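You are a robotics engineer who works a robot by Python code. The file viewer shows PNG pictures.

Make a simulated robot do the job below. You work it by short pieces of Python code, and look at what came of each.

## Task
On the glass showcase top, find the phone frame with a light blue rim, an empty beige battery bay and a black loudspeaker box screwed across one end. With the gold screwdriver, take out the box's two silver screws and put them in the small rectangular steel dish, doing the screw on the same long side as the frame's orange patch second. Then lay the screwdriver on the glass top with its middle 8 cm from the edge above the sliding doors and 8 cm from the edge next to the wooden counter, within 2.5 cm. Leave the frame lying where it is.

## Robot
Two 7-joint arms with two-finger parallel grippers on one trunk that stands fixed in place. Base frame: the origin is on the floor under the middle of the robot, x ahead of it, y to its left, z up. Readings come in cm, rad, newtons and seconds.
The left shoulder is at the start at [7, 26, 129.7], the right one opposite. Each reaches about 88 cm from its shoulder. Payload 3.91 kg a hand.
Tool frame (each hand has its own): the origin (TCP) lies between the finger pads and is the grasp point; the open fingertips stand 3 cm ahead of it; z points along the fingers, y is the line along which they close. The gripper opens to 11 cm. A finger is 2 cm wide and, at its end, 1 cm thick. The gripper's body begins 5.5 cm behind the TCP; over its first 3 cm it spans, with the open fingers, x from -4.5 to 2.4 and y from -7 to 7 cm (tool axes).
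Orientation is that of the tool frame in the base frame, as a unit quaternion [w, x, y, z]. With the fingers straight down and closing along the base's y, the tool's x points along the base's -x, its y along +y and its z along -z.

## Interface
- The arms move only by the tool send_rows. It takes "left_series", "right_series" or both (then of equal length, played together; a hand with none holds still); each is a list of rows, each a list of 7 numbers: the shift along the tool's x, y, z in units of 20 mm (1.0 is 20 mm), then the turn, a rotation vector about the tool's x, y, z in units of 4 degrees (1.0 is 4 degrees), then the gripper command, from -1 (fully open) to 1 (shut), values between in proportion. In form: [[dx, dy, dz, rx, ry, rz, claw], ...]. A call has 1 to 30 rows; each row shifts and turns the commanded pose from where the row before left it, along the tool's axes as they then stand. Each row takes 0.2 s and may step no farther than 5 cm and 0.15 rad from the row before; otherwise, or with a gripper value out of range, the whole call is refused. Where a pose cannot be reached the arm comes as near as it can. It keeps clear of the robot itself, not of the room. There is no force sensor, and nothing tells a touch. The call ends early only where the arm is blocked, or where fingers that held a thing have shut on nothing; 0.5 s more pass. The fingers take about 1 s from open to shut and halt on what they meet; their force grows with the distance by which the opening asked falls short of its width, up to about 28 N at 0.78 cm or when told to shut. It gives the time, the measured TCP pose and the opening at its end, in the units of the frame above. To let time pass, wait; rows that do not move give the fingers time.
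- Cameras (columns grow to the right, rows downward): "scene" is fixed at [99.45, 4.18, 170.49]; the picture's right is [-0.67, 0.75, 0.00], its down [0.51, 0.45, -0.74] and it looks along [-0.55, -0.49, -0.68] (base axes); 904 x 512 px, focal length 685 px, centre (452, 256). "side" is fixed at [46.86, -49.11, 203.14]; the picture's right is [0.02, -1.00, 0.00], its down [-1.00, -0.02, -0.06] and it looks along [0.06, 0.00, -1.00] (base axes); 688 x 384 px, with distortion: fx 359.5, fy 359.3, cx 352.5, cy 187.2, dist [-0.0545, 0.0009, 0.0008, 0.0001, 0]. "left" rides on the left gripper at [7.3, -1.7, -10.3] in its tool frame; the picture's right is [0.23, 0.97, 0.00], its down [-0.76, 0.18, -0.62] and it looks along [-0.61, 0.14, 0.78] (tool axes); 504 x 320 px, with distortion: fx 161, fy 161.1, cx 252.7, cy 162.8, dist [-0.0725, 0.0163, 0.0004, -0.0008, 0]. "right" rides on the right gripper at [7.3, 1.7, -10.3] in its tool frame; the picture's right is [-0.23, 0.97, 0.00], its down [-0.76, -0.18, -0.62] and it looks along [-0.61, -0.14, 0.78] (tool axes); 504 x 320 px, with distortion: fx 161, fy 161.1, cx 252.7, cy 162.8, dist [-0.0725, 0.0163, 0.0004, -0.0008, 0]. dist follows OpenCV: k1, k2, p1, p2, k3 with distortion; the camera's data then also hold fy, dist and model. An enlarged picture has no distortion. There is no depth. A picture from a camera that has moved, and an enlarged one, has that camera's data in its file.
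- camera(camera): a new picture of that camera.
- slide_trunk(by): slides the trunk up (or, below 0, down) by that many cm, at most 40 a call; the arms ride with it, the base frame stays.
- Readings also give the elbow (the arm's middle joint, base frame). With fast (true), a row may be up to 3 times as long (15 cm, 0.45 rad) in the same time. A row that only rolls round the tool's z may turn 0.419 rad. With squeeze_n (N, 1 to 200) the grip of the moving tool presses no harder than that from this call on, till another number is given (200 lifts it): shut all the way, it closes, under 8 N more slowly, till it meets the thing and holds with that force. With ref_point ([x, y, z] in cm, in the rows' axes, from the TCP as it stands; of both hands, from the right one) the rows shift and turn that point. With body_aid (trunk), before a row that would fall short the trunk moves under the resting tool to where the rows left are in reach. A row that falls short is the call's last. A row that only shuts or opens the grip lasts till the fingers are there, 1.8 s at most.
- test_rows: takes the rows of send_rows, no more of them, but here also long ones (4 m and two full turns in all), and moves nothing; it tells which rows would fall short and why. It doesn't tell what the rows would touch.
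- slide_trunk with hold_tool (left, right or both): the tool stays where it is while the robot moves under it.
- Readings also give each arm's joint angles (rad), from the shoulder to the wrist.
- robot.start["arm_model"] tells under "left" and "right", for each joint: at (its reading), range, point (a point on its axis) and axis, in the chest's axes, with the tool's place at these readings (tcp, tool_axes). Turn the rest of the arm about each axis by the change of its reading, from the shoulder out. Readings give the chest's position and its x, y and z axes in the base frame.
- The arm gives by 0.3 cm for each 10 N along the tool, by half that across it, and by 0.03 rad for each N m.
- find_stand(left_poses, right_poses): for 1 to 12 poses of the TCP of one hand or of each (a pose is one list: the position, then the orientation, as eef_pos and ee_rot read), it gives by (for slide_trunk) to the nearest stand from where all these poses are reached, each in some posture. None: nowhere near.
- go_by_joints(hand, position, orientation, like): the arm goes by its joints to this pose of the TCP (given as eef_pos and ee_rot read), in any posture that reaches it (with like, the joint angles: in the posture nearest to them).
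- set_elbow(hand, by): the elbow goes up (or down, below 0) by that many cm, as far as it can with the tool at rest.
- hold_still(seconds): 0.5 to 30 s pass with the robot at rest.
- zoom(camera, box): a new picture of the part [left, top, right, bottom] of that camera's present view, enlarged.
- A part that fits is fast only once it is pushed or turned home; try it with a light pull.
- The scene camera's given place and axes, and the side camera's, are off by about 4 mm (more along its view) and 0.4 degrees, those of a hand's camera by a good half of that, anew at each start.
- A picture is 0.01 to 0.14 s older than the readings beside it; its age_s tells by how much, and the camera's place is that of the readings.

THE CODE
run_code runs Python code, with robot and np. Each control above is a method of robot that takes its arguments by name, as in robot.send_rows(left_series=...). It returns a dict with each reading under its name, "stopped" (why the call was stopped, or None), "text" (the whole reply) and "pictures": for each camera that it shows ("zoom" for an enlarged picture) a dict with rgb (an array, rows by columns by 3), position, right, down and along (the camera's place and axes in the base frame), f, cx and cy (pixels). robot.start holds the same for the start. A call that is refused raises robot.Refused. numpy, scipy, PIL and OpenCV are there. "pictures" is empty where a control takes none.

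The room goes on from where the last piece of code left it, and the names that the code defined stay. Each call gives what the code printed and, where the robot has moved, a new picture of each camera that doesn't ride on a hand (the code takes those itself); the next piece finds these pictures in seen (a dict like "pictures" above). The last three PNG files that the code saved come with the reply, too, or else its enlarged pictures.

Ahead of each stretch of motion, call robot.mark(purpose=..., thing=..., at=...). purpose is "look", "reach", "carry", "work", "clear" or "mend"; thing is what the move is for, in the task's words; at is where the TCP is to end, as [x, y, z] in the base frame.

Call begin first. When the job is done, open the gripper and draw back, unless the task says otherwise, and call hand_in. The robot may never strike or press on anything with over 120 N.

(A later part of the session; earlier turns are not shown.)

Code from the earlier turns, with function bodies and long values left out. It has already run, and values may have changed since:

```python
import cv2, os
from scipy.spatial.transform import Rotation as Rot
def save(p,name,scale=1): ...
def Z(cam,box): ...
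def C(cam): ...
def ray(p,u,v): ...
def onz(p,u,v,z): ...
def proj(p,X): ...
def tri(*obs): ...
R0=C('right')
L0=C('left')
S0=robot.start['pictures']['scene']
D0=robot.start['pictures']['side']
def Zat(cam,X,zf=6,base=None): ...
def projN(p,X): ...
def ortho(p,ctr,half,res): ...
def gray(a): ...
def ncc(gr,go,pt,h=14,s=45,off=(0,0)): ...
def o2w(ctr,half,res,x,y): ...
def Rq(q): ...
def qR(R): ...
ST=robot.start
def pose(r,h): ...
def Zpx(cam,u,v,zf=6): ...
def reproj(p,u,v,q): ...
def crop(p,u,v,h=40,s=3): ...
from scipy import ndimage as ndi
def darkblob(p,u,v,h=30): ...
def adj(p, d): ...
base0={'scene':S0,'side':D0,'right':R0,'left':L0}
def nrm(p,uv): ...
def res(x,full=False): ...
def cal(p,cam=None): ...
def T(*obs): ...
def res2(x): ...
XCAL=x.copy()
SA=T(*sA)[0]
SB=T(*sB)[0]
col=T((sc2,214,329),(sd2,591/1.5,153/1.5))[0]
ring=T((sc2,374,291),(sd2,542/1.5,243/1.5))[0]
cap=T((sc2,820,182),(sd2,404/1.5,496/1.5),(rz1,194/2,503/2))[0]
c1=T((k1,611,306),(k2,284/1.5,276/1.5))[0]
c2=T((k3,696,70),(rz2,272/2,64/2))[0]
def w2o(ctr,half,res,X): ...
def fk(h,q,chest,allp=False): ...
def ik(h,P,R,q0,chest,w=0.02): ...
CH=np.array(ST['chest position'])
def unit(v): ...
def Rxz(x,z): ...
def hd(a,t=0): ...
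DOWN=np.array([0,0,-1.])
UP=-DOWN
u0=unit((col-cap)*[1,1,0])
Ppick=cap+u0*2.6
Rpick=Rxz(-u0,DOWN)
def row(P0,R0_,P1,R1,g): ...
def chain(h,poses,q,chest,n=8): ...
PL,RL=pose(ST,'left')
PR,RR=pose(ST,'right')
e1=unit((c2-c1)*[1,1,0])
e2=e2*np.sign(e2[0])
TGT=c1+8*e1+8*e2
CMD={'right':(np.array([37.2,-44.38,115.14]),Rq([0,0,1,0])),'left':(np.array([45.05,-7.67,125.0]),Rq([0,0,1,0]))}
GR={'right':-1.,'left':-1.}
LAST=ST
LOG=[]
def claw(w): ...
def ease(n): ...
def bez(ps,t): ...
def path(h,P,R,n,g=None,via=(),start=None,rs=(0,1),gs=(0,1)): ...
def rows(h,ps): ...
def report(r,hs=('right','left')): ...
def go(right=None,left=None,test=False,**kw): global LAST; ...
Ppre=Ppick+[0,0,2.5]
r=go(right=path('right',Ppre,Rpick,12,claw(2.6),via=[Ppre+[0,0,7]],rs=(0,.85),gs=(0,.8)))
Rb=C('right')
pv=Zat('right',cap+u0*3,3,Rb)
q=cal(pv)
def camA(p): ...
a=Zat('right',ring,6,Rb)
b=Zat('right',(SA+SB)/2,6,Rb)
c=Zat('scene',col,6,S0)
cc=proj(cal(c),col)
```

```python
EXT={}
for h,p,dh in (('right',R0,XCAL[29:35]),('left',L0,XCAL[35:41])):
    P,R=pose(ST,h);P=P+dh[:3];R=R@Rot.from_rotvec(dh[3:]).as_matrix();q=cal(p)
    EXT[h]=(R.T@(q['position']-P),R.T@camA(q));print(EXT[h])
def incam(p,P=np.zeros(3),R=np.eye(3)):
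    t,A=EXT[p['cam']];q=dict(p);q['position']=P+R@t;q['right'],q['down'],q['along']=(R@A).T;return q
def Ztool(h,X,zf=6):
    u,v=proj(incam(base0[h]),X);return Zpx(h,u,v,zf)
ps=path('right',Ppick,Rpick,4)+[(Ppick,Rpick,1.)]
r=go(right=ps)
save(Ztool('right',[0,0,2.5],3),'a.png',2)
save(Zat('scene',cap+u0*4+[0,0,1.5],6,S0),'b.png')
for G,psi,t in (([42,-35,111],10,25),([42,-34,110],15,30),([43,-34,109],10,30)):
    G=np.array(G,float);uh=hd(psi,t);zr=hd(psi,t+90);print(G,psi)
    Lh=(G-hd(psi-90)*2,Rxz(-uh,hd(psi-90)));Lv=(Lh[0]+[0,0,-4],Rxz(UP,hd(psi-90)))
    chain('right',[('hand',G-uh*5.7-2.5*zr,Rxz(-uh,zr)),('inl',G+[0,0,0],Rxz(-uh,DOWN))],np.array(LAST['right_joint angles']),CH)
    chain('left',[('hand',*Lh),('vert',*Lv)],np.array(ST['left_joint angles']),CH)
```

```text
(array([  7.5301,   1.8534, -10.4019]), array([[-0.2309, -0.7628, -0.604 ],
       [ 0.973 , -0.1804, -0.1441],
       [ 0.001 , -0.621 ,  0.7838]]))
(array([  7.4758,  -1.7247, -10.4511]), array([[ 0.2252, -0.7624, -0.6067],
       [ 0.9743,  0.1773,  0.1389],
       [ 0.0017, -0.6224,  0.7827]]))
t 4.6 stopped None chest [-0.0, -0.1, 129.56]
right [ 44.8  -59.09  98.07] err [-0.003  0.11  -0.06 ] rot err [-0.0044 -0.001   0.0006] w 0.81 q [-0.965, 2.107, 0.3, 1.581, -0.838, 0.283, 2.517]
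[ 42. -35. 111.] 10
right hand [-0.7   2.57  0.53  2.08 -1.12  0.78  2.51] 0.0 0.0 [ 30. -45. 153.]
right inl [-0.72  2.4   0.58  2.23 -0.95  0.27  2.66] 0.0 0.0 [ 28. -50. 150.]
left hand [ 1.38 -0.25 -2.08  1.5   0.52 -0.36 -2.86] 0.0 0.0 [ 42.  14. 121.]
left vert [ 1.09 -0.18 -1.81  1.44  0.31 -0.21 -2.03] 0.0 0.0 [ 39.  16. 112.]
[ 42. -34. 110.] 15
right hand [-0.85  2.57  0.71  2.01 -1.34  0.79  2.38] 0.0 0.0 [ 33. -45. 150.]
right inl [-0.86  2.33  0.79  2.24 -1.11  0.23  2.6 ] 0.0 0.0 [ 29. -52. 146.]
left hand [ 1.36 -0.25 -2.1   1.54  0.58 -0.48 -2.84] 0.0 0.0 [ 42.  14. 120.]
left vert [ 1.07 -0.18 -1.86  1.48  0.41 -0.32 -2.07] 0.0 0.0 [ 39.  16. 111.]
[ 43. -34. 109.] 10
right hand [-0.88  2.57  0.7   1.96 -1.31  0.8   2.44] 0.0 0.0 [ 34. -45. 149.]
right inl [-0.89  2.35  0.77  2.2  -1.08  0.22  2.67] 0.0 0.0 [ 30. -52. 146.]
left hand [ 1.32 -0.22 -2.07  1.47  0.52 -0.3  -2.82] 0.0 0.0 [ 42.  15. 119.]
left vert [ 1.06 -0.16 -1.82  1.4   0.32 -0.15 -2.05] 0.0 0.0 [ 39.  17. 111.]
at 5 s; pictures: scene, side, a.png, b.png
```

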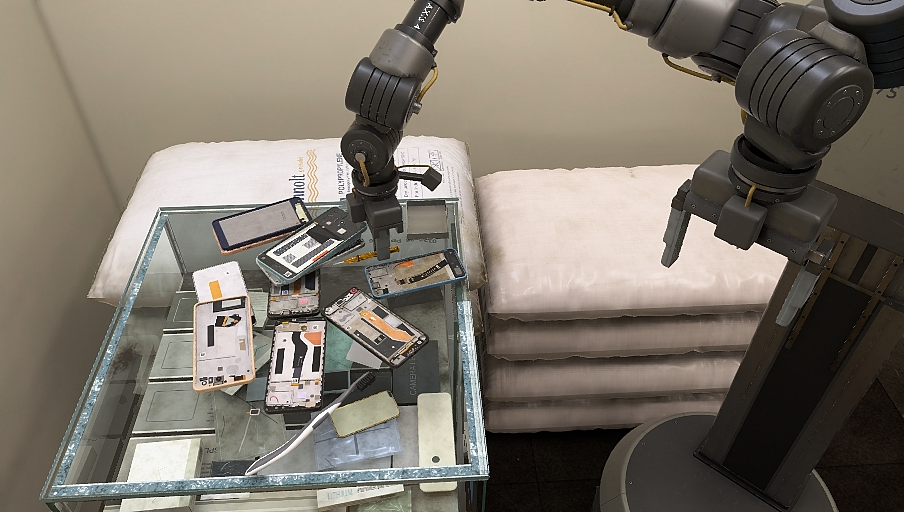

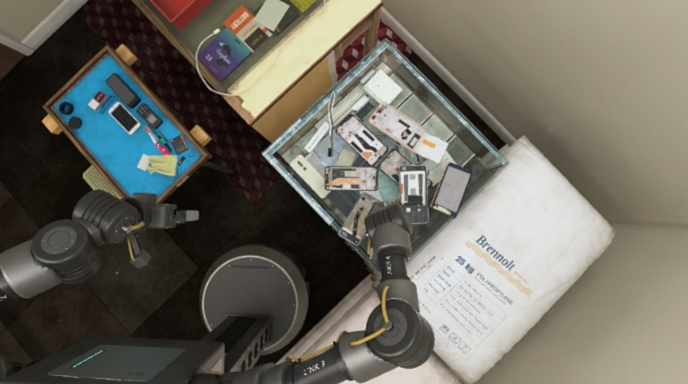

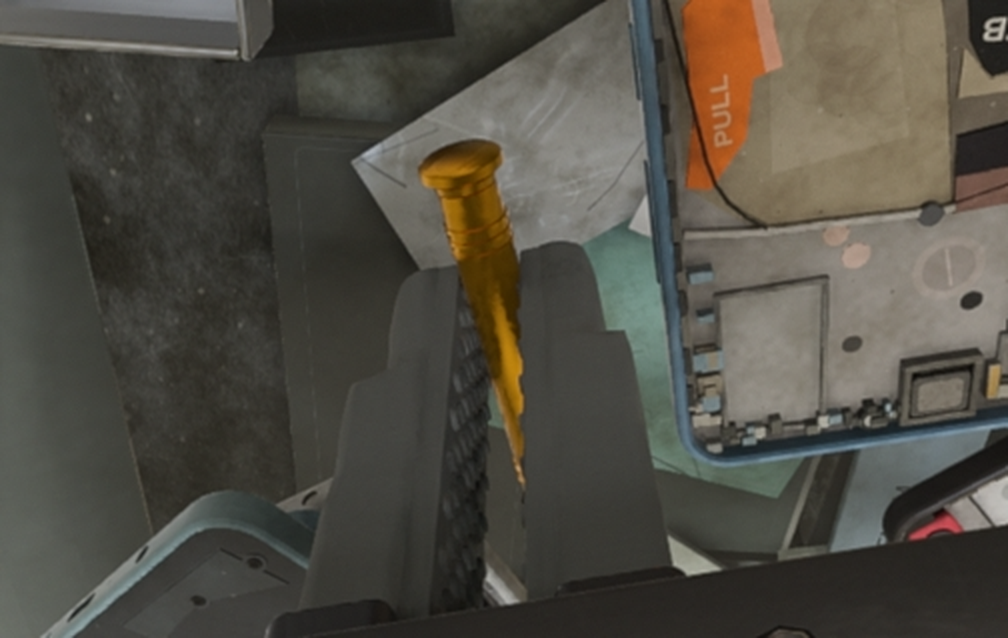

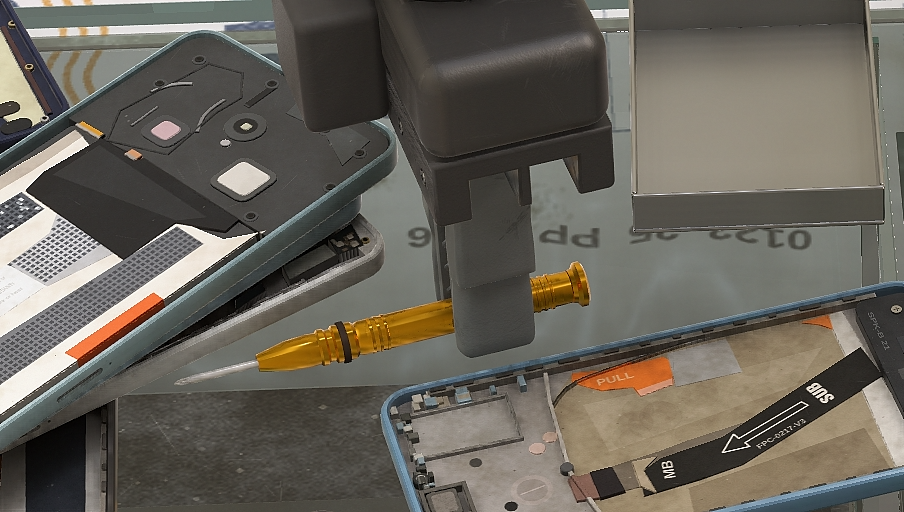

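```python
G=np.array([42,-35,110.]);psi=10;tl=15
uh=hd(psi,tl);zr=hd(psi,tl+90);zl=hd(psi-90)
Rh=(G-uh*5.7-2.55*zr,Rxz(-uh,zr));Lh=(G-zl*2,Rxz(-uh,zl))
robot.mark(purpose='carry',thing='gold screwdriver',at=list(map(float,Rh[0])))
n=20
pr=path('right',*Rh,n,via=[Ppick+[-1.5,2,5],Ppick+[-3,4,14]],rs=(0.12,1))
pl=path('left',Lh[0]-zl*3.5,Lh[1],n,claw(2.6),via=[Lh[0]-zl*14])
r=go(right=pr,left=pl)
if r:
    a=Zat('scene',G-uh*2.5,5,S0);b=Zat('side',G-uh*2,6,D0);c=Ztool('left',[2,0,5.5],2.5)
    save(a,'a.png');save(b,'b.png',1.5);save(c,'c.png',2)
```

```text
t 9.3 stopped None chest [0.06, -0.0, 129.83]
right [ 37.24 -35.67 113.93] err [ 0.0122  0.1715 -0.0084] rot err [-0.0014 -0.0023 -0.0027] w 0.81 q [-0.691, 2.416, 0.62, 2.227, -1.114, 0.557, 2.632]
left [ 41.12 -29.58 110.01] err [0.0751 0.0036 0.01  ] rot err [ 0.0003 -0.0029 -0.0004] w 2.53 q [1.456, -0.229, -2.238, 1.592, 0.693, -0.415, -3.016]
at 9 s; pictures: scene, side, a.png, b.png, c.png
```

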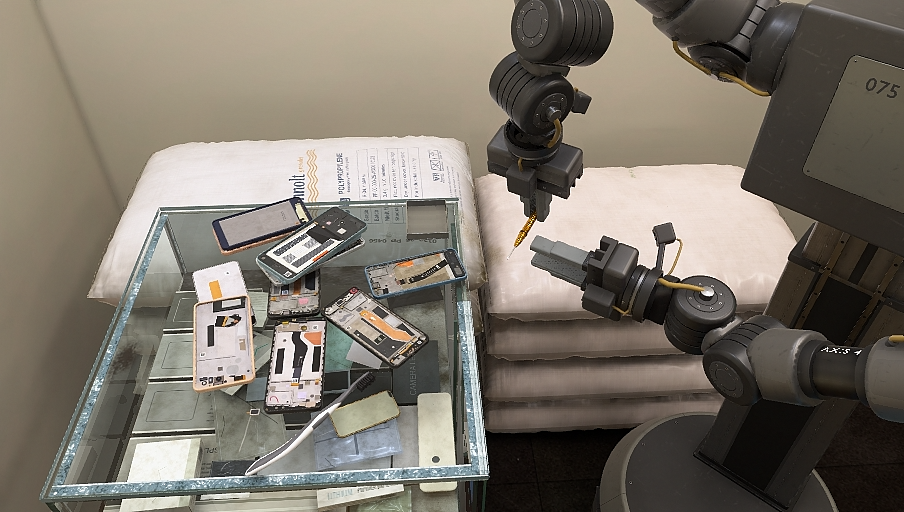

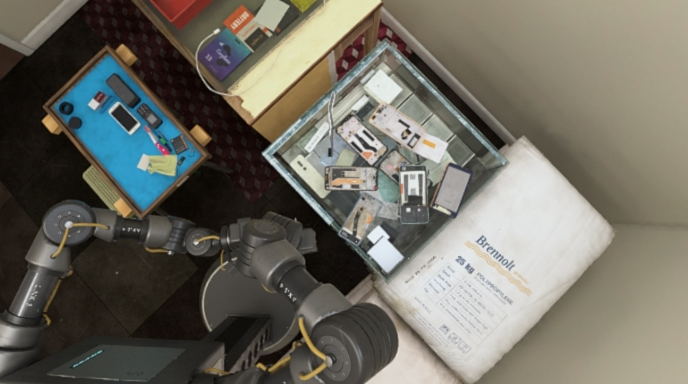

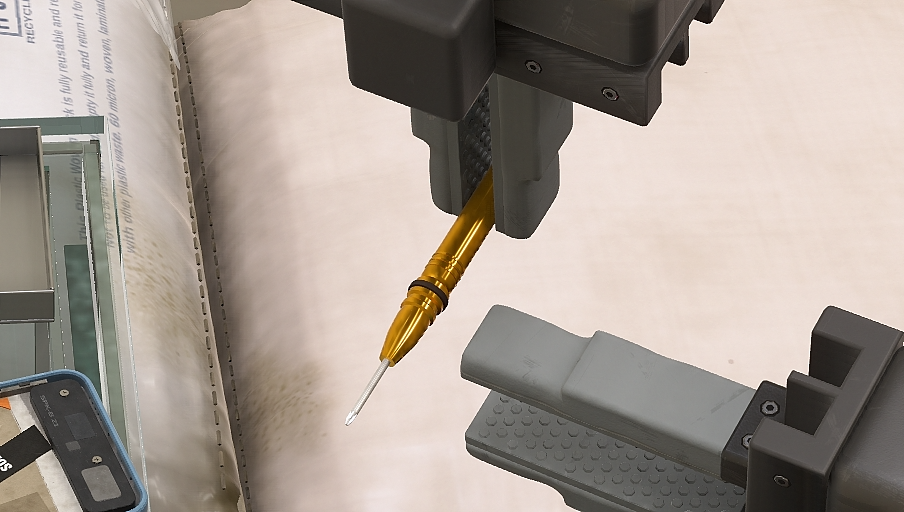

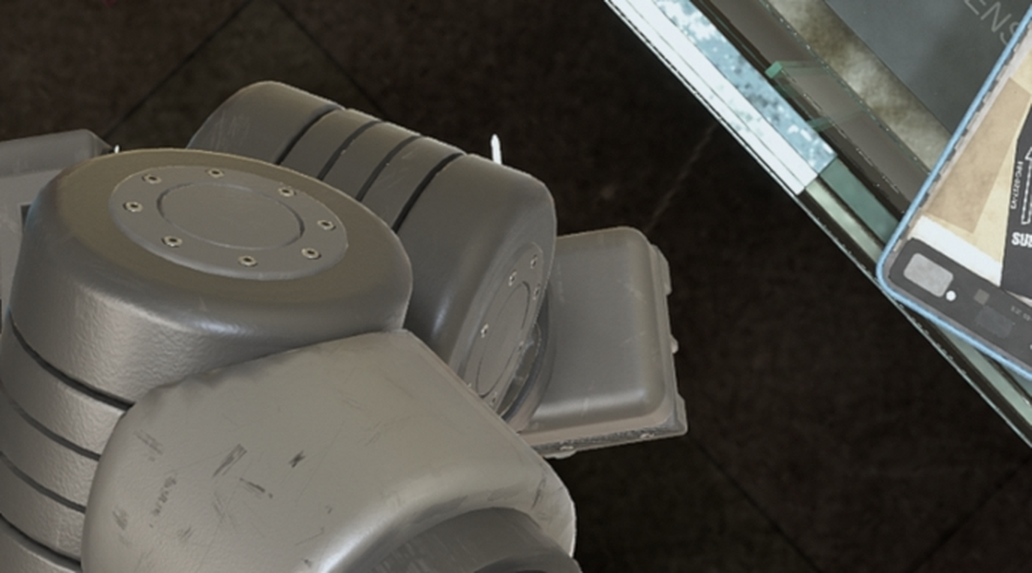

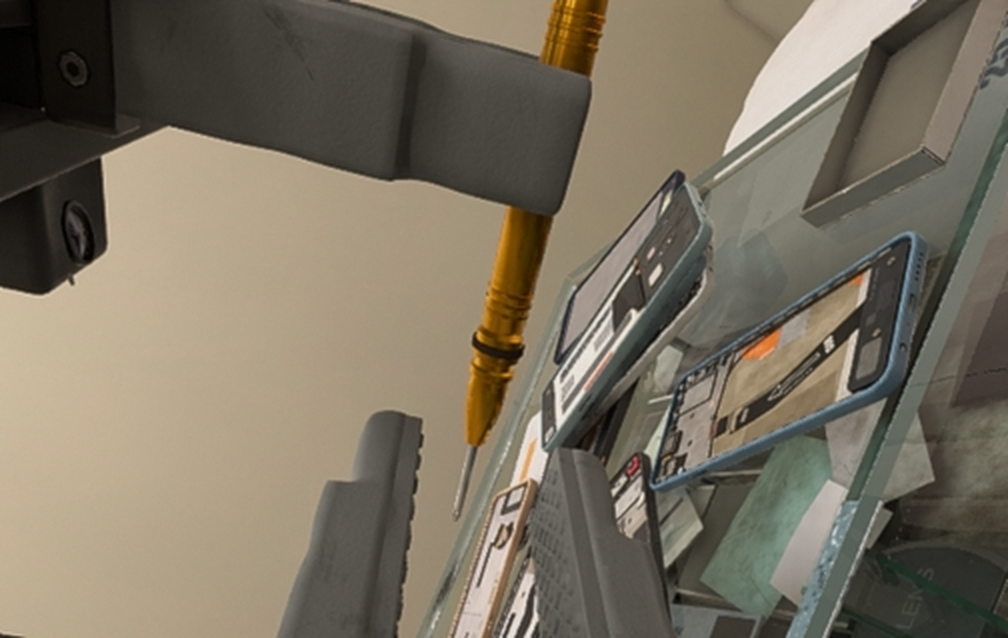

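```python
def hpose(h,p=None):
    # mean of the reading and of the camera's own reading
    P,R=pose(LAST,h)
    if p is None: p=C(h);p['cam']=h
    t0,A0=NOM[h];R2=camA(p)@A0.T;U,_,Vt=np.linalg.svd(R2+R);Rm=U@Vt
    return (P+p['position']-Rm@t0)/2,Rm
NOM={'right':(np.array([7.27,1.695,-10.28]),np.array([[-0.227,0.9739,0],[-0.7617,-0.1776,-0.6231],[-0.6068,-0.1415,0.7821]]).T),
     'left':(np.array([7.27,-1.695,-10.28]),np.array([[0.227,0.9739,0],[-0.7617,0.1776,-0.6231],[-0.6068,0.1415,0.7821]]).T)}
PLm,RLm=hpose('left');PRm,RRm=hpose('right');print(PLm,PRm)
cl=incam(c,PLm,RLm)
tip=tri((cal(a),346.5,425),(cl,455/2,521/2),(cal(b),494/1.5,133/1.5));rg=tri((cal(a),428,296.5),(cl,498/2,347/2));co=tri((cal(a),388,359),(cl,473/2,442/2))
for nm,t in (('tip',tip),('collet',co),('ring',rg)): print(nm,t,'L',RLm.T@(t[0]-PLm),'R',RRm.T@(t[0]-PRm))
d=Zat('scene',tip[0],6,S0);e=Ztool('left',[-2,0,5.5],6)
save(np.hstack([crop(d,*proj(cal(d),tip[0]),40,7),crop(e,*proj(incam(e,PLm,RLm),tip[0]),40,7)]),'a.png')
```

```text
[ 41.1132 -29.5529 109.9384] [ 37.1767 -35.7319 113.9548]
tip (array([ 44.7532, -34.4445, 109.1929]), [0.019, 0.026, 0.035]) L [-2.8333  0.0141  5.4503] R [-8.6503 -0.0213  2.6284]
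collet (array([ 42.5682, -34.7956, 109.8334]), [0.027, 0.027]) L [-0.5303 -0.0367  5.4159] R [-6.3472  0.0056  2.5777]
ring (array([ 40.3753, -35.1918, 110.3951]), [0.021, 0.021]) L [ 1.7676 -0.0073  5.4246] R [-4.0493 -0.0106  2.6072]
at 9 s; pictures: a.png
```

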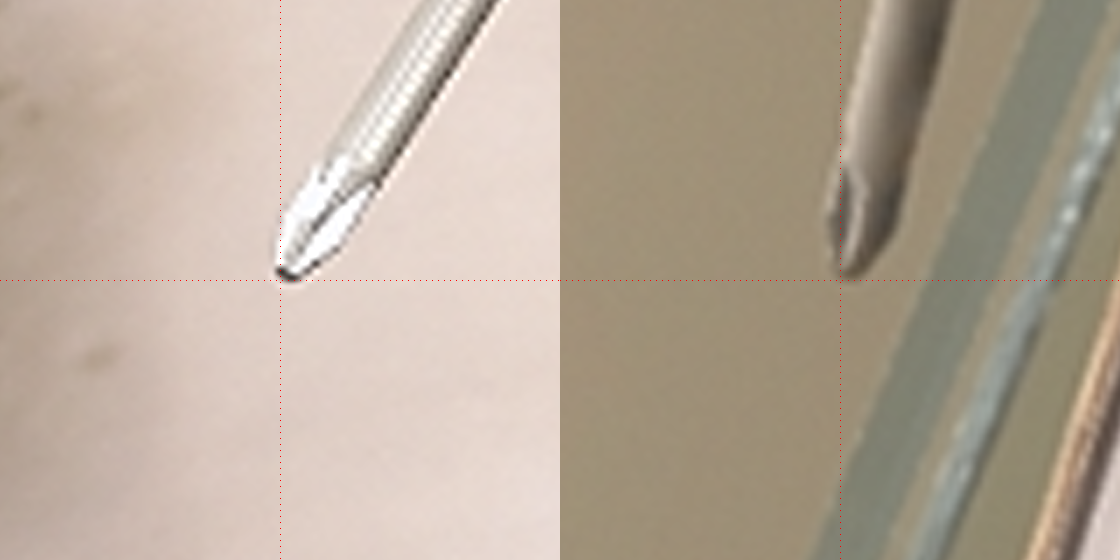

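```python
Lg=CMD['left'][0]+zl*3.4-uh*0.05
robot.mark(purpose='reach',thing='gold screwdriver',at=list(map(float,Lg)))
r=go(left=path('left',Lg,Lh[1],4,claw(2.0))+[(Lg,Lh[1],1.)])
if r:
    report(r,['right'])
    a=Zat('scene',G-uh*2.5,6,S0);c=Ztool('left',[2,0,2],2.5)
    save(a,'a.png');save(c,'c.png',2)
```

```text
t 11.0 stopped None chest [0.05, -0.02, 129.83]
left [ 41.34 -32.98 109.94] err [-0.2478 -0.0397 -0.0729] rot err [ 0.0017 -0.004  -0.0019] w 0.68 q [1.436, -0.298, -2.204, 1.464, 0.63, -0.384, -2.955]
t 11.0 stopped None chest [0.05, -0.02, 129.83]
right [ 37.24 -35.7  113.94] err [0.0122 0.1415 0.0016] rot err [-0.0012 -0.0042 -0.0026] w 0.81 q [-0.689, 2.416, 0.618, 2.225, -1.114, 0.557, 2.632]
at 11 s; pictures: scene, side, a.png, c.png
```

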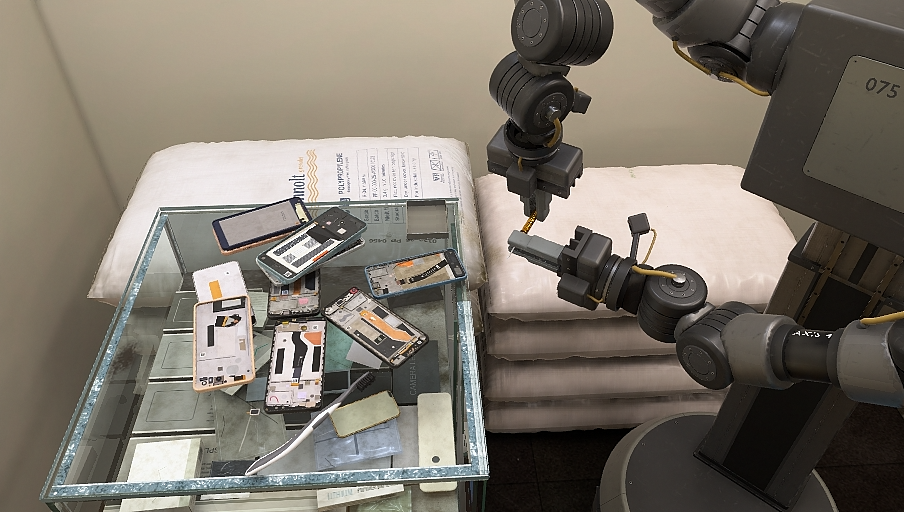

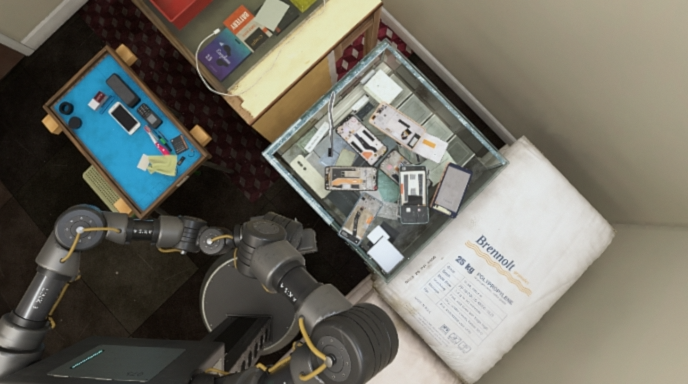

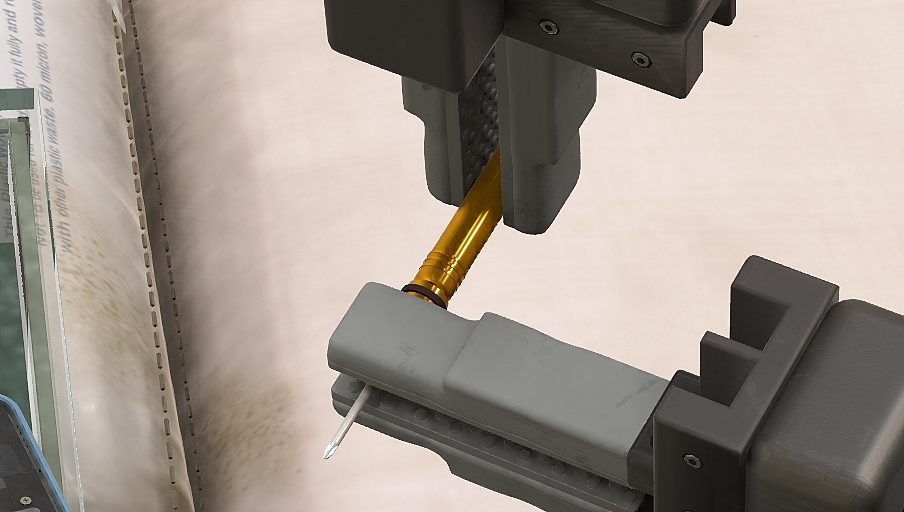

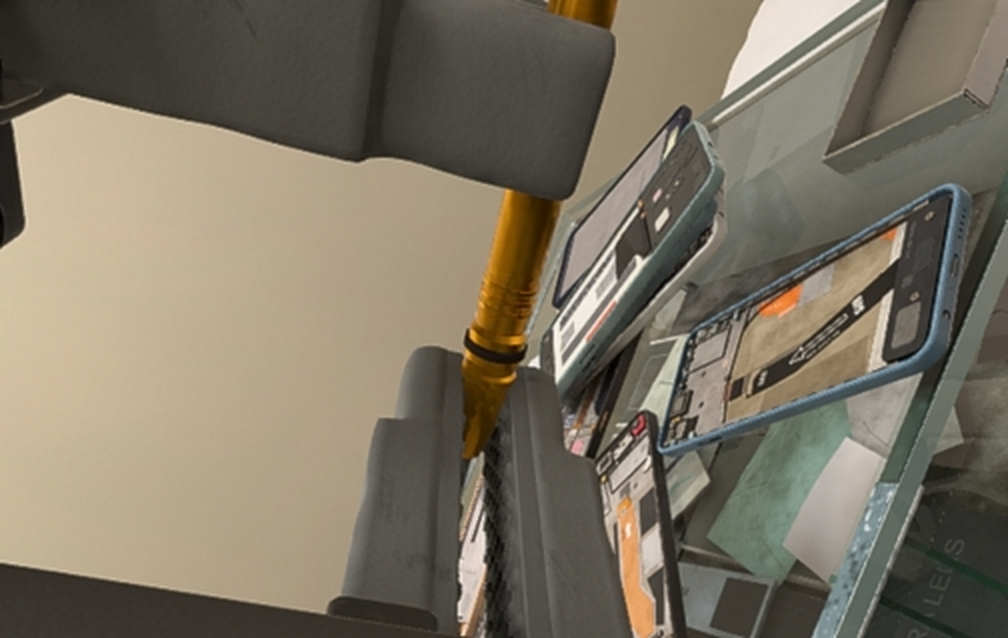

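```python
Lv=(CMD['left'][0]+[0,0,-3],Rxz(UP,zl))
Rv=(np.array([41.7,-35.1,116.2]),Rxz(-uh,DOWN))
robot.mark(purpose='reach',thing='gold screwdriver',at=[41.7,-35.1,111.2])
g=claw(2.8)
pr=[(*CMD['right'],g)]+path('right',*Rv,16,g,start=(*CMD['right'],g))
pl=[(*CMD['left'],1.)]+path('left',*Lv,16)
r=go(right=pr,left=pl)
if r:
    Gv=G+[0,0,-3]
    a=Zat('scene',Gv+[0,0,3],6,S0);c=Ztool('left',[3.5,0,2],2.5);b=Ztool('right',[0,0,6],4)
    save(a,'a.png');save(b,'b.png',2);save(c,'c.png',2)
```

```text
t 15.0 stopped None chest [0.07, -0.01, 129.82]
right [ 41.79 -34.95 116.2 ] err [0.09 0.15 0.  ] rot err [0.0015 0.0062 0.0037] w 2.82 q [-0.618, 2.374, 0.653, 2.218, -1.065, 0.414, 2.641]
left [ 41.69 -33.06 106.98] err [ 0.1022 -0.1197 -0.0329] rot err [ 0.0042 -0.0016 -0.0043] w 0.68 q [1.14, -0.197, -1.887, 1.431, 0.374, -0.225, -1.97]
at 15 s; pictures: scene, side, a.png, b.png, c.png
```

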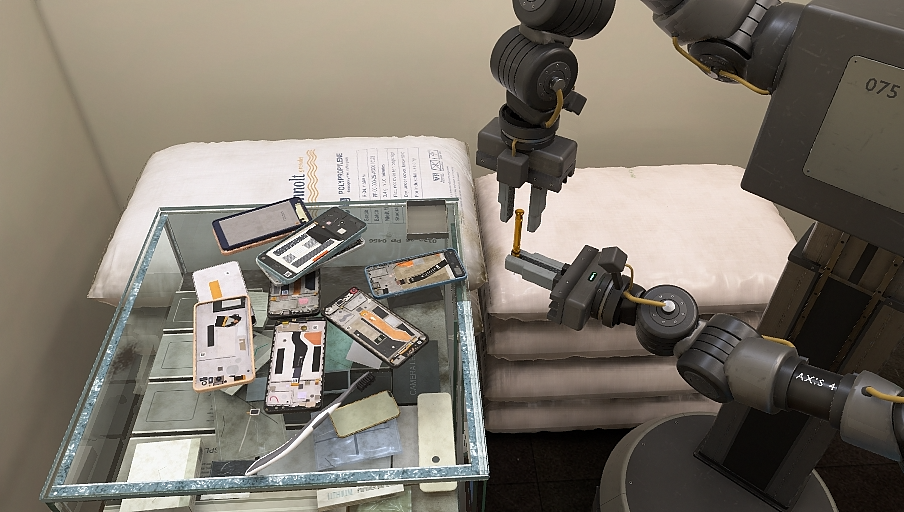

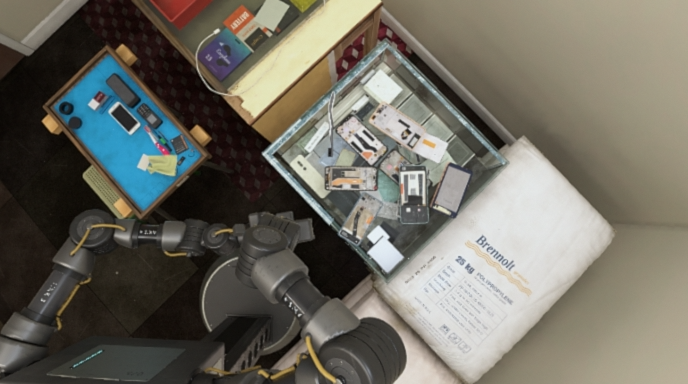

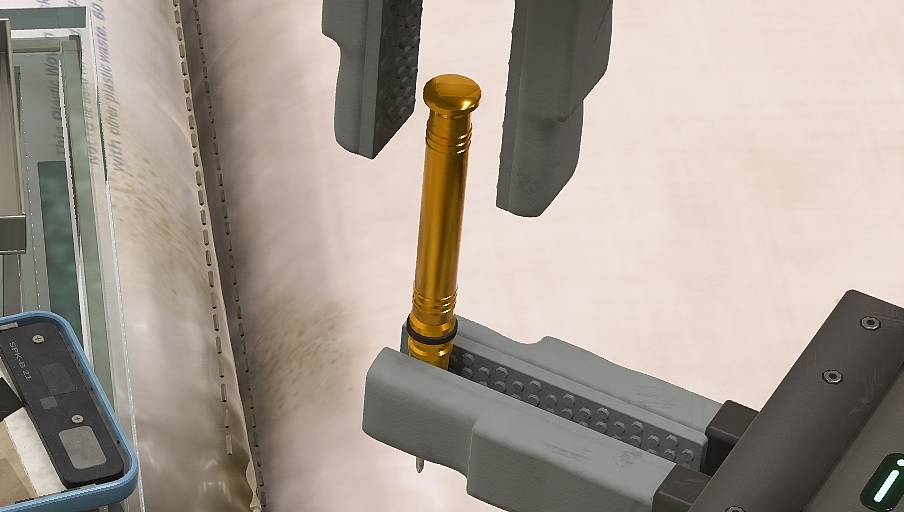

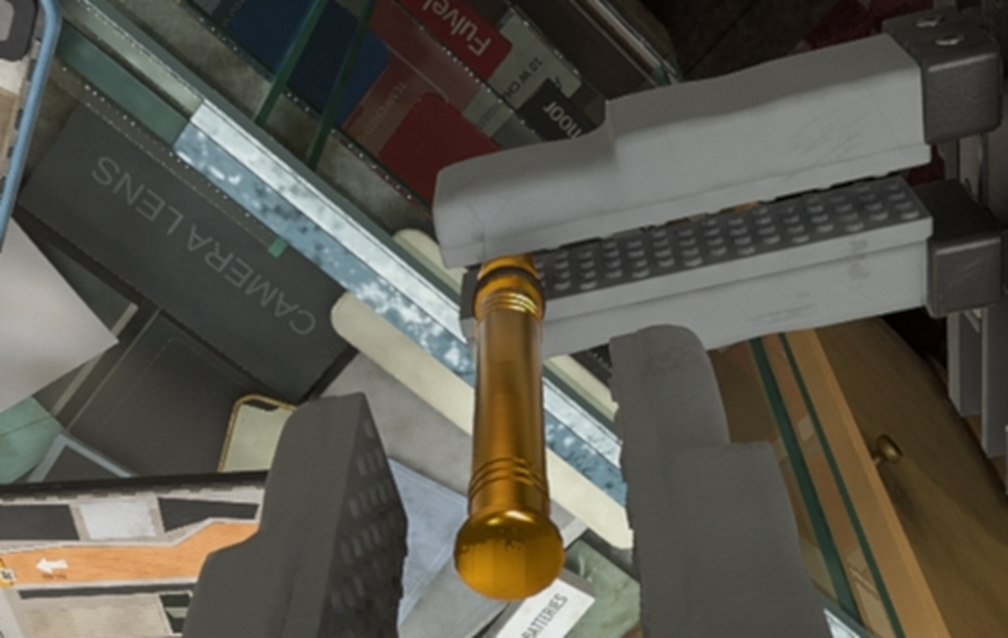

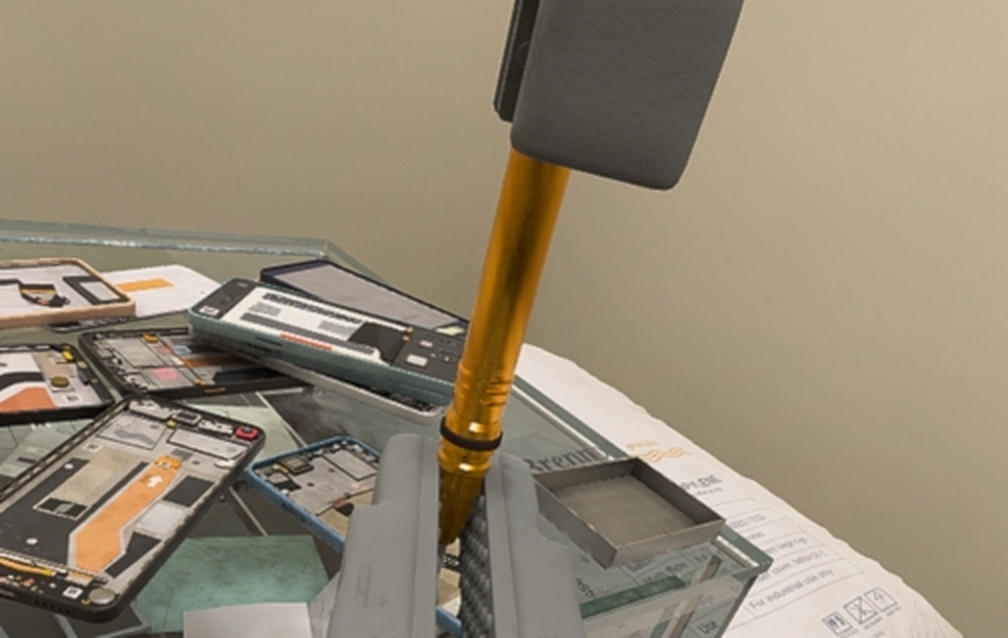

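```python
def goldness(p):
    f=p['rgb'].astype(np.float32);return ((f[...,0]-f[...,2])/(f[...,0]+f[...,2]+12)).astype(np.float32)
def edges(q,img,X0,X1,rad,n=25,win=0.6,sign=1):
    # the two outline edges of a rod from X0 to X1: gives mid rays and half angles
    out=[]
    for t in np.linspace(0,1,n):
        X=X0+(X1-X0)*t;lat=unit(np.cross(X1-X0,X-q['position']));s=np.linspace(-rad-win,rad+win,301)
        uv=projN(q,X+s[:,None]*lat);v=ndi.map_coordinates(img,[uv[:,1]-.5,uv[:,0]-.5],order=1,mode='nearest')
        dv=sign*ndi.gaussian_filter1d(v,3,order=1);i,j=np.argmax(dv),np.argmin(dv)
        out.append((X+lat*(s[i]+s[j])/2,lat,s[j]-s[i]))
    w=np.median([o[2] for o in out]);return [o for o in out if abs(o[2]-w)<0.04],w
def fitaxis(es,z0):
    A=[];b=[]
    for X,l,w in es: A.append([l[0],l[1],l[0]*(X[2]-z0),l[1]*(X[2]-z0)]);b.append(l[:2]@X[:2])
    s=np.linalg.lstsq(np.array(A),np.array(b),rcond=None)[0];return s,np.std(np.array(A)@s-b)
PLm,RLm=hpose('left');PRm,RRm=hpose('right');print(PLm,PRm)
ca,cb,cl=cal(a),incam(b,PRm,RRm),incam(c,PLm,RLm)
rg=tri((ca,432.5,328),(cl,471.5/2,433/2));cp=tri((ca,452.5,95),(cb,510/2,552/2));print(rg,cp)
ax=unit(cp[0]-rg[0]);E=[]
for q,l1 in ((ca,5.2),(cb,5.2),(cl,4.4)):
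    e,w=edges(q,goldness(q),rg[0]+ax*1.4,rg[0]+ax*l1,0.45,win=0.25);print(len(e),w);E.append(e)
print(fitaxis(E[0]+E[2],rg[0][2]),fitaxis(E[1]+E[2],rg[0][2]),fitaxis(E[0]+E[1]+E[2],rg[0][2]))
print('tip',onz(ca,420,473,rg[0][2]-4.6))
print('ring in L',RLm.T@(rg[0]-PLm),'ring in R',RRm.T@(rg[0]-PRm),'cap in R',RRm.T@(cp[0]-PRm),RLm[:,0],RRm[:,2])
for u,v in ((517,100),(710,100)):
    o,d=ray(cl,u/2,v/2);o=RRm.T@(o-PRm);d=RRm.T@d;print([o+d*(yy-o[1])/d[1] for yy in (2.2,)])
```

```text
[ 41.7117 -32.9633 106.9545] [ 41.78   -34.9697 116.2314]
(array([ 42.0778, -34.9112, 108.6368]), [0.041, 0.041]) (array([ 42.101 , -34.9123, 115.2878]), [0.009, 0.009])
25 0.8959999999999999
16 0.8773333333333332
25 0.8679999999999999
(array([ 42.0504, -34.9758,   0.0146,   0.013 ]), np.float64(0.005386226792250294)) (array([ 42.0477, -34.9052,   0.0152,  -0.0019]), np.float64(0.0044467581869406326)) (array([ 42.0543, -34.9578,   0.0143,   0.0102]), np.float64(0.008261600604960425))
tip [ 42.0572 -34.9098 104.0368]
ring in L [ 1.6877 -0.0308  1.9771] ring in R [-0.3496 -0.0091  7.5926] cap in R [-0.3319 -0.0018  0.9416] [-0.0011 -0.003   1.    ] [-0.0063  0.0008 -1.    ]
[array([-1.0956,  2.2   ,  2.4468])]
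[array([1.0389, 2.2   , 1.9715])]
at 15 s; pictures: none, as the robot has not moved
```

```python
# the handle's line in the left camera, before the right finger hides it
EL=[]
for xx in (3.4,5.2):
    p=incam(Ztool('left',[xx,0,2],6));e,w=edges(p,goldness(p),np.array([xx-0.9,0,1.98]),np.array([xx+1.1,0,1.98]),0.45,win=0.25);EL+=e;print(w)
XL=np.array([o[0] for o in EL]);kL=np.polyfit(XL[:,0],XL[:,1],1);print('handle in L: y=',kL, XL[::5,:2].T)
Pn=CMD['right'][0]+CMD['right'][1]@[-0.33,0,5.03]
r=go(right=path('right',Pn,CMD['right'][1],6,claw(2.0)))
c=Ztool('left',[4.5,0,1],2.5);save(c,'c.png',2)
c6=Ztool('left',[2.5,0,1],6);save(c6,'b.png',2)
a=Zat('scene',Gv+[0,0,3],6,S0);save(a,'a.png')
```

```text
0.8866666666666667
0.8959999999999999
handle in L: y= [-0.0119  0.001 ] [[ 2.5833  3.3333  3.8333  4.25    4.3833  4.8     5.2167  5.6333  6.05  ]
 [-0.037  -0.037  -0.0439 -0.0462 -0.0485 -0.0555 -0.0624 -0.067  -0.0716]]
t 16.7 stopped None chest [0.04, -0.02, 129.82]
right [ 42.09 -35.15 111.2 ] err [ 0.065  -0.1073  0.03  ] rot err [0.002  0.0002 0.0057] w 1.91 q [-0.742, 2.372, 0.625, 2.229, -1.0, 0.271, 2.655]
at 17 s; pictures: scene, side, c.png, b.png, a.png
```

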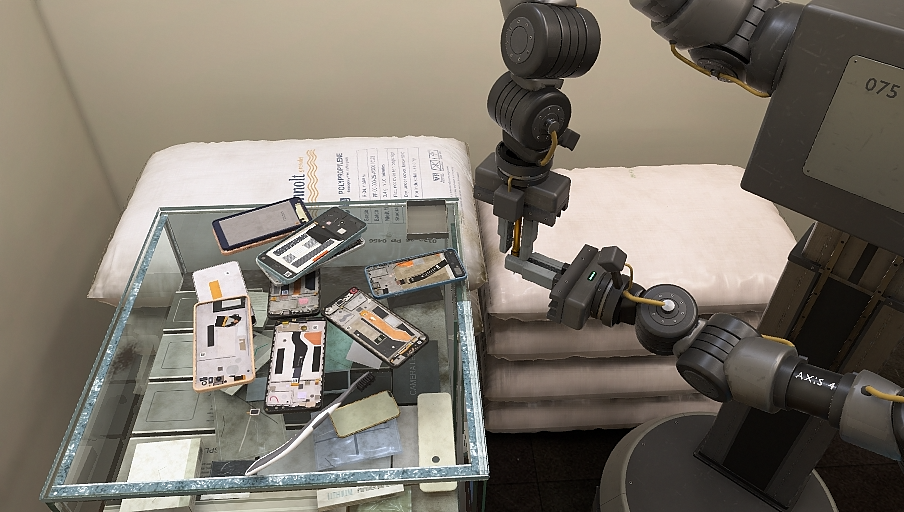

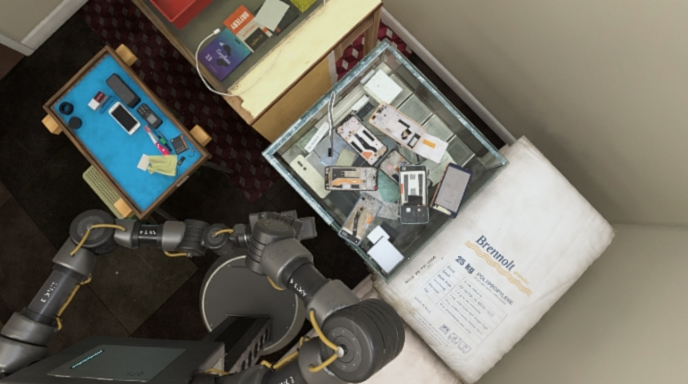

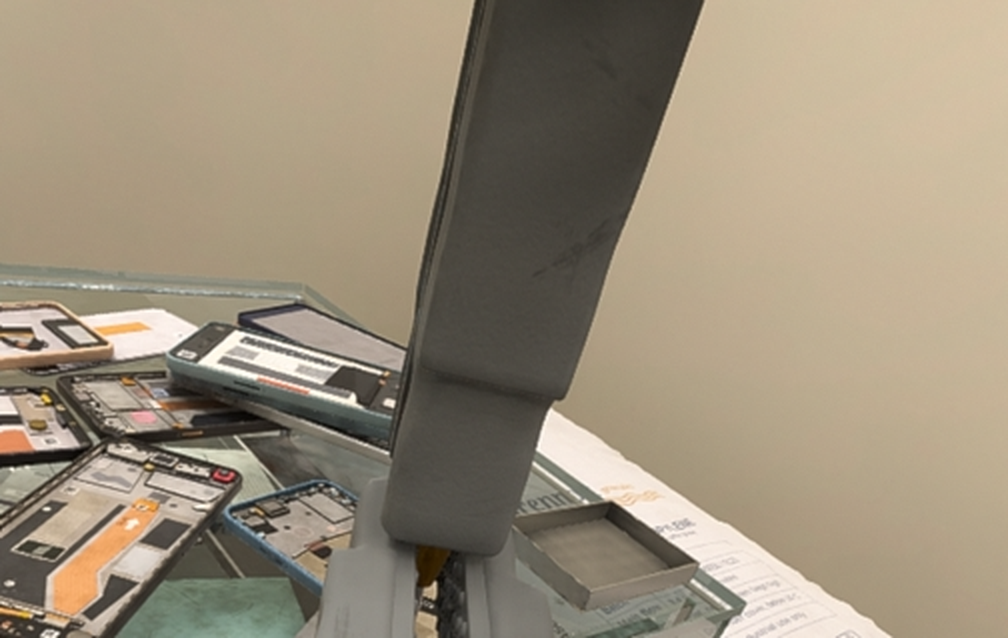

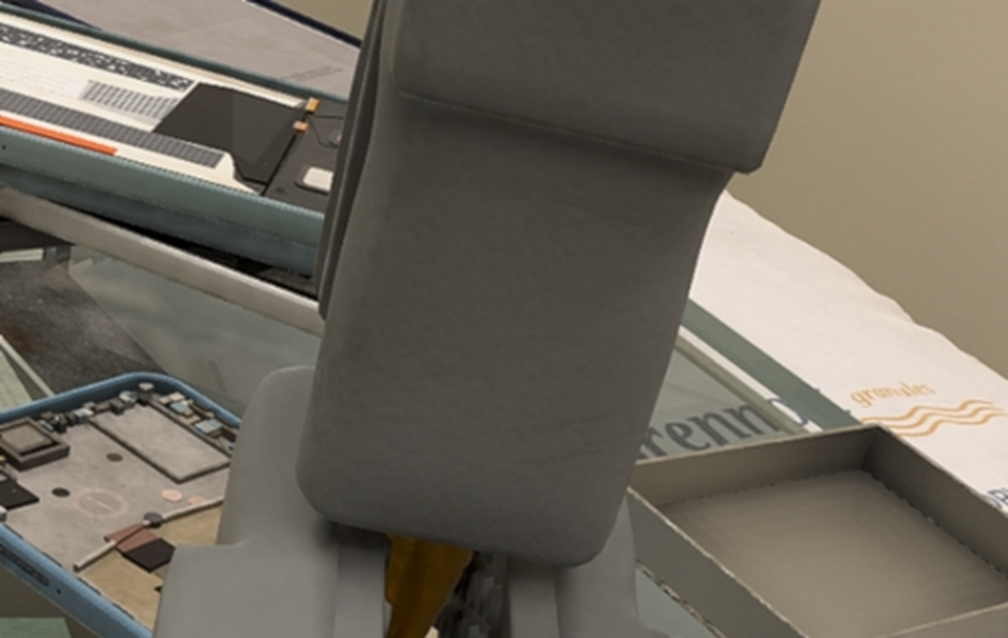

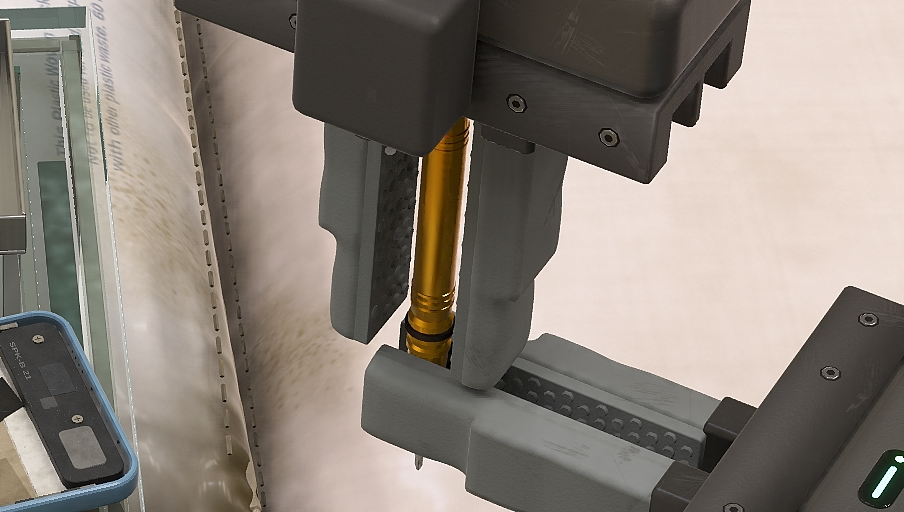

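```python
def atz(q,u,v,z,k=2):
    o,d=ray(q,u,v);return o+d*(z-o[k])/d[k]
q=incam(c6)
for (u1,v1),(u2,v2),z in (((392,80),(766,160),-0.35),((298,470),(613,525),0.35),((322,340),(655,400),0.35)):
    A1,A2=atz(q,u1/2,v1/2,z),atz(q,u2/2,v2/2,z);print(A1,A2,(A1+A2)/2,'handle',np.polyval(kL,A1[0]))
c7=Ztool('left',[9.5,0,-2],2.2);save(c7,'a.png',2)
b=Ztool('right',[0,0,1.5],4);save(b,'b.png',2)
q=incam(c);g=gray(c['rgb'])
for xx in np.arange(4.8,7.6,0.4):
    s=np.linspace(-2,2,801);uv=projN(q,np.stack([s*0+xx,s,s*0-0.1],1));v=ndi.map_coordinates(g,[uv[:,1]-.5,uv[:,0]-.5],order=1);dv=np.gradient(v)
    print(round(xx,1),s[np.argmin(dv)].round(3),s[np.argmax(dv)].round(3))
```

```text
[ 4.2891 -1.1162 -0.35  ] [ 4.331   0.9535 -0.35  ] [ 4.3101 -0.0813 -0.35  ] handle -0.04987012699053461
[ 1.5103 -1.1246  0.35  ] [1.5789 0.9801 0.35  ] [ 1.5446 -0.0723  0.35  ] handle -0.016911302754590195
[ 2.4316 -1.1503  0.35  ] [2.5077 0.9754 0.35  ] [ 2.4697 -0.0874  0.35  ] handle -0.027839221384992566
4.8 -1.3 1.015
5.2 -1.335 1.01
5.6 -1.335 0.995
6.0 -1.335 0.98
6.4 -1.315 0.98
6.8 -1.33 1.005
7.2 -1.34 1.01
at 17 s; pictures: a.png, b.png
```

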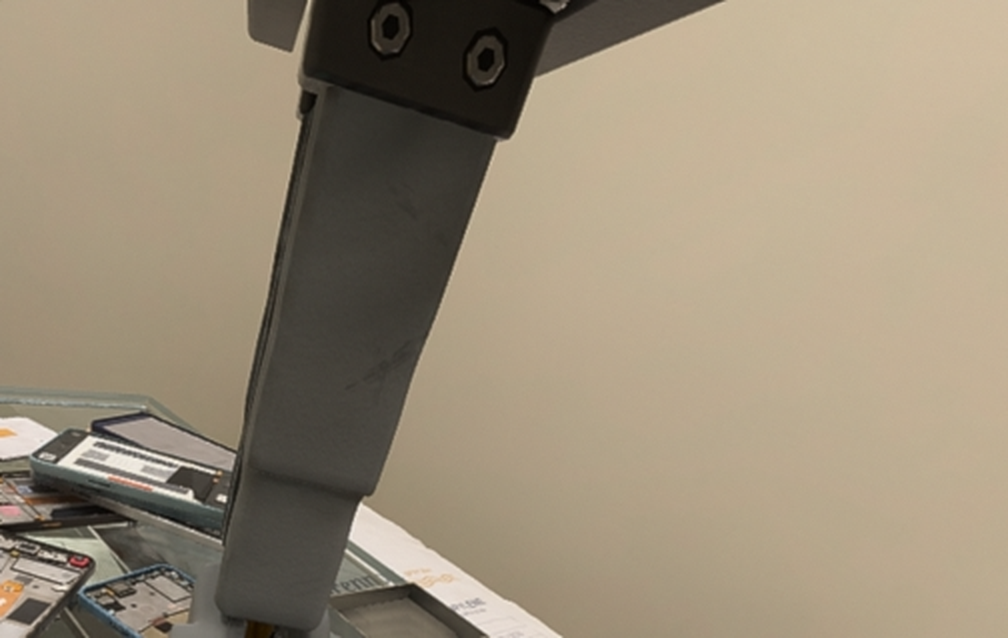

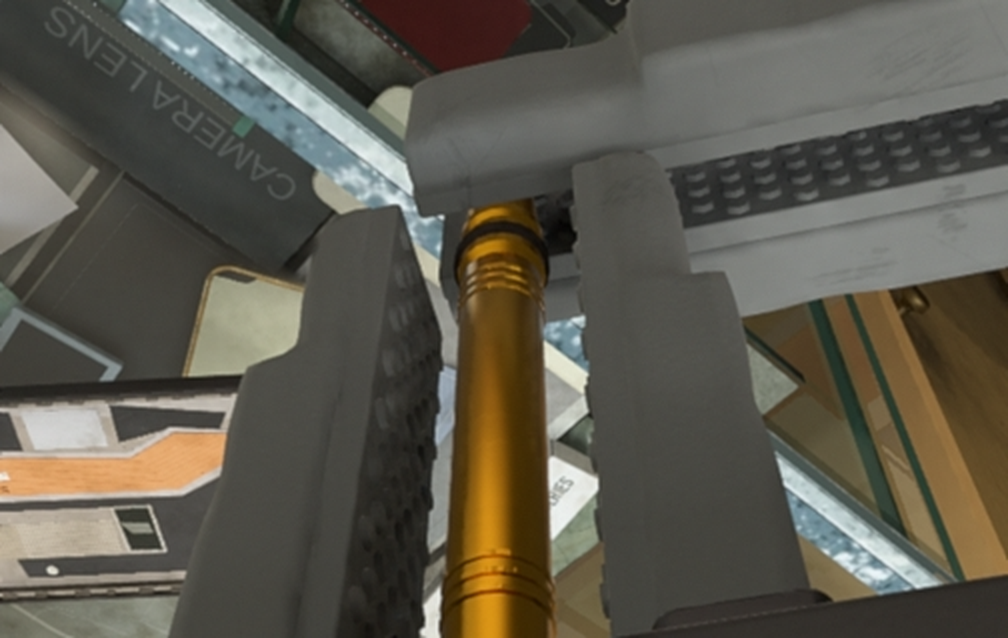

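```python
q=incam(c7);A1,A2=atz(q,391/2,29/2,-0.65),atz(q,485/2,60/2,-0.65);print(A1,A2,(A1+A2)/2,np.polyval(kL,A1[0]))
PLm,RLm=hpose('left');PRm,RRm=hpose('right');print(PLm,PRm,'R axis in L',RLm.T@RRm[:,2],RLm.T@(PRm-PLm))
Pf,Rf=fk('right',LAST['right_joint angles'],CH);Pg,Rg=fk('left',LAST['left_joint angles'],CH);print(Rg.T@Rf[:,2])
# right hand from the scene camera: shift only
ca=cal(a)
for X,uv in (([-2.35,2.521,-6.4265],(516,103)),([-2.35,4.595,-6.4265],(608,137)),([-0.948,-1.05,2.983],(367,343))):
    print(np.array(uv)-proj(ca,PRm+RRm@X))
cb=incam(b,PRm,RRm)
rg=tri((ca,430,326),(cb,503/2,263/2));print(rg,RRm.T@(rg[0]-PRm))
o,d=ray(ca,418,470);o=RRm.T@(o-PRm);d=RRm.T@d;zt=(RRm.T@(rg[0]-PRm))[2]+4.6;print('tip in R',o+d*(zt-o[2])/d[2])
q=incam(b);e,w=edges(q,goldness(q),np.array([0,0,1.]),np.array([0,0,-2.5]),0.45,win=0.25);print(w,np.array([o[0] for o in e])[::6])
```

```text
[ 9.1498 -0.6394 -0.65  ] [ 9.1585  0.4332 -0.65  ] [ 9.1542 -0.1031 -0.65  ] -0.10752114610941889
[ 41.6792 -32.9907 106.9629] [ 42.0065 -35.0305 111.144 ] R axis in L [-1.      0.0025  0.0018] [4.1852 0.018  2.0575]
[-1.      0.003   0.0024]
[-0.2216 -3.1892]
[-0.5414 -3.364 ]
[-0.8938 -2.5715]
(array([ 41.9548, -35.0494, 108.4663]), [0.016, 0.016]) [ 0.0536 -0.0097  2.6777]
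tip in R [ 0.1525 -0.0492  7.2777]
0.8913333333333333 [[ 0.0056 -0.0227  1.    ]
 [ 0.0056 -0.0227  0.125 ]
 [ 0.0056 -0.0227 -0.75  ]
 [ 0.0061 -0.0249 -1.625 ]
 [ 0.0061 -0.0249 -2.5   ]]
at 17 s; pictures: none, as the robot has not moved
```

```python
P,R=CMD['right'];Pn=P+R@[0.04,-0.02,0];Rn=R@Rot.from_rotvec([0,0.009,0]).as_matrix()
r=go(right=[(Pn,Rn,claw(1.7)),(Pn,Rn,claw(1.7)),(Pn,Rn,1.)])
report(r,['left'])
c6=Ztool('left',[2.5,0,1],6);save(c6,'b.png',2)
a=Zat('scene',Gv+[0,0,3],6,S0);save(a,'a.png')
b=Ztool('right',[0,0,1.5],4);save(b,'c.png',2)
```

```text
t 18.0 stopped None chest [0.06, -0.02, 129.82]
right [ 41.91 -35.14 111.39] err [-0.0791 -0.0707  0.22  ] rot err [0.0024 0.0053 0.0037] w 1.09 q [-0.744, 2.374, 0.623, 2.222, -1.002, 0.284, 2.649]
t 18.0 stopped None chest [0.06, -0.02, 129.82]
left [ 41.65 -33.07 106.98] err [ 0.0622 -0.1297 -0.0329] rot err [ 0.0062 -0.0015 -0.0023] w 0.67 q [1.14, -0.197, -1.887, 1.433, 0.372, -0.229, -1.97]
at 18 s; pictures: scene, side, b.png, a.png, c.png
```

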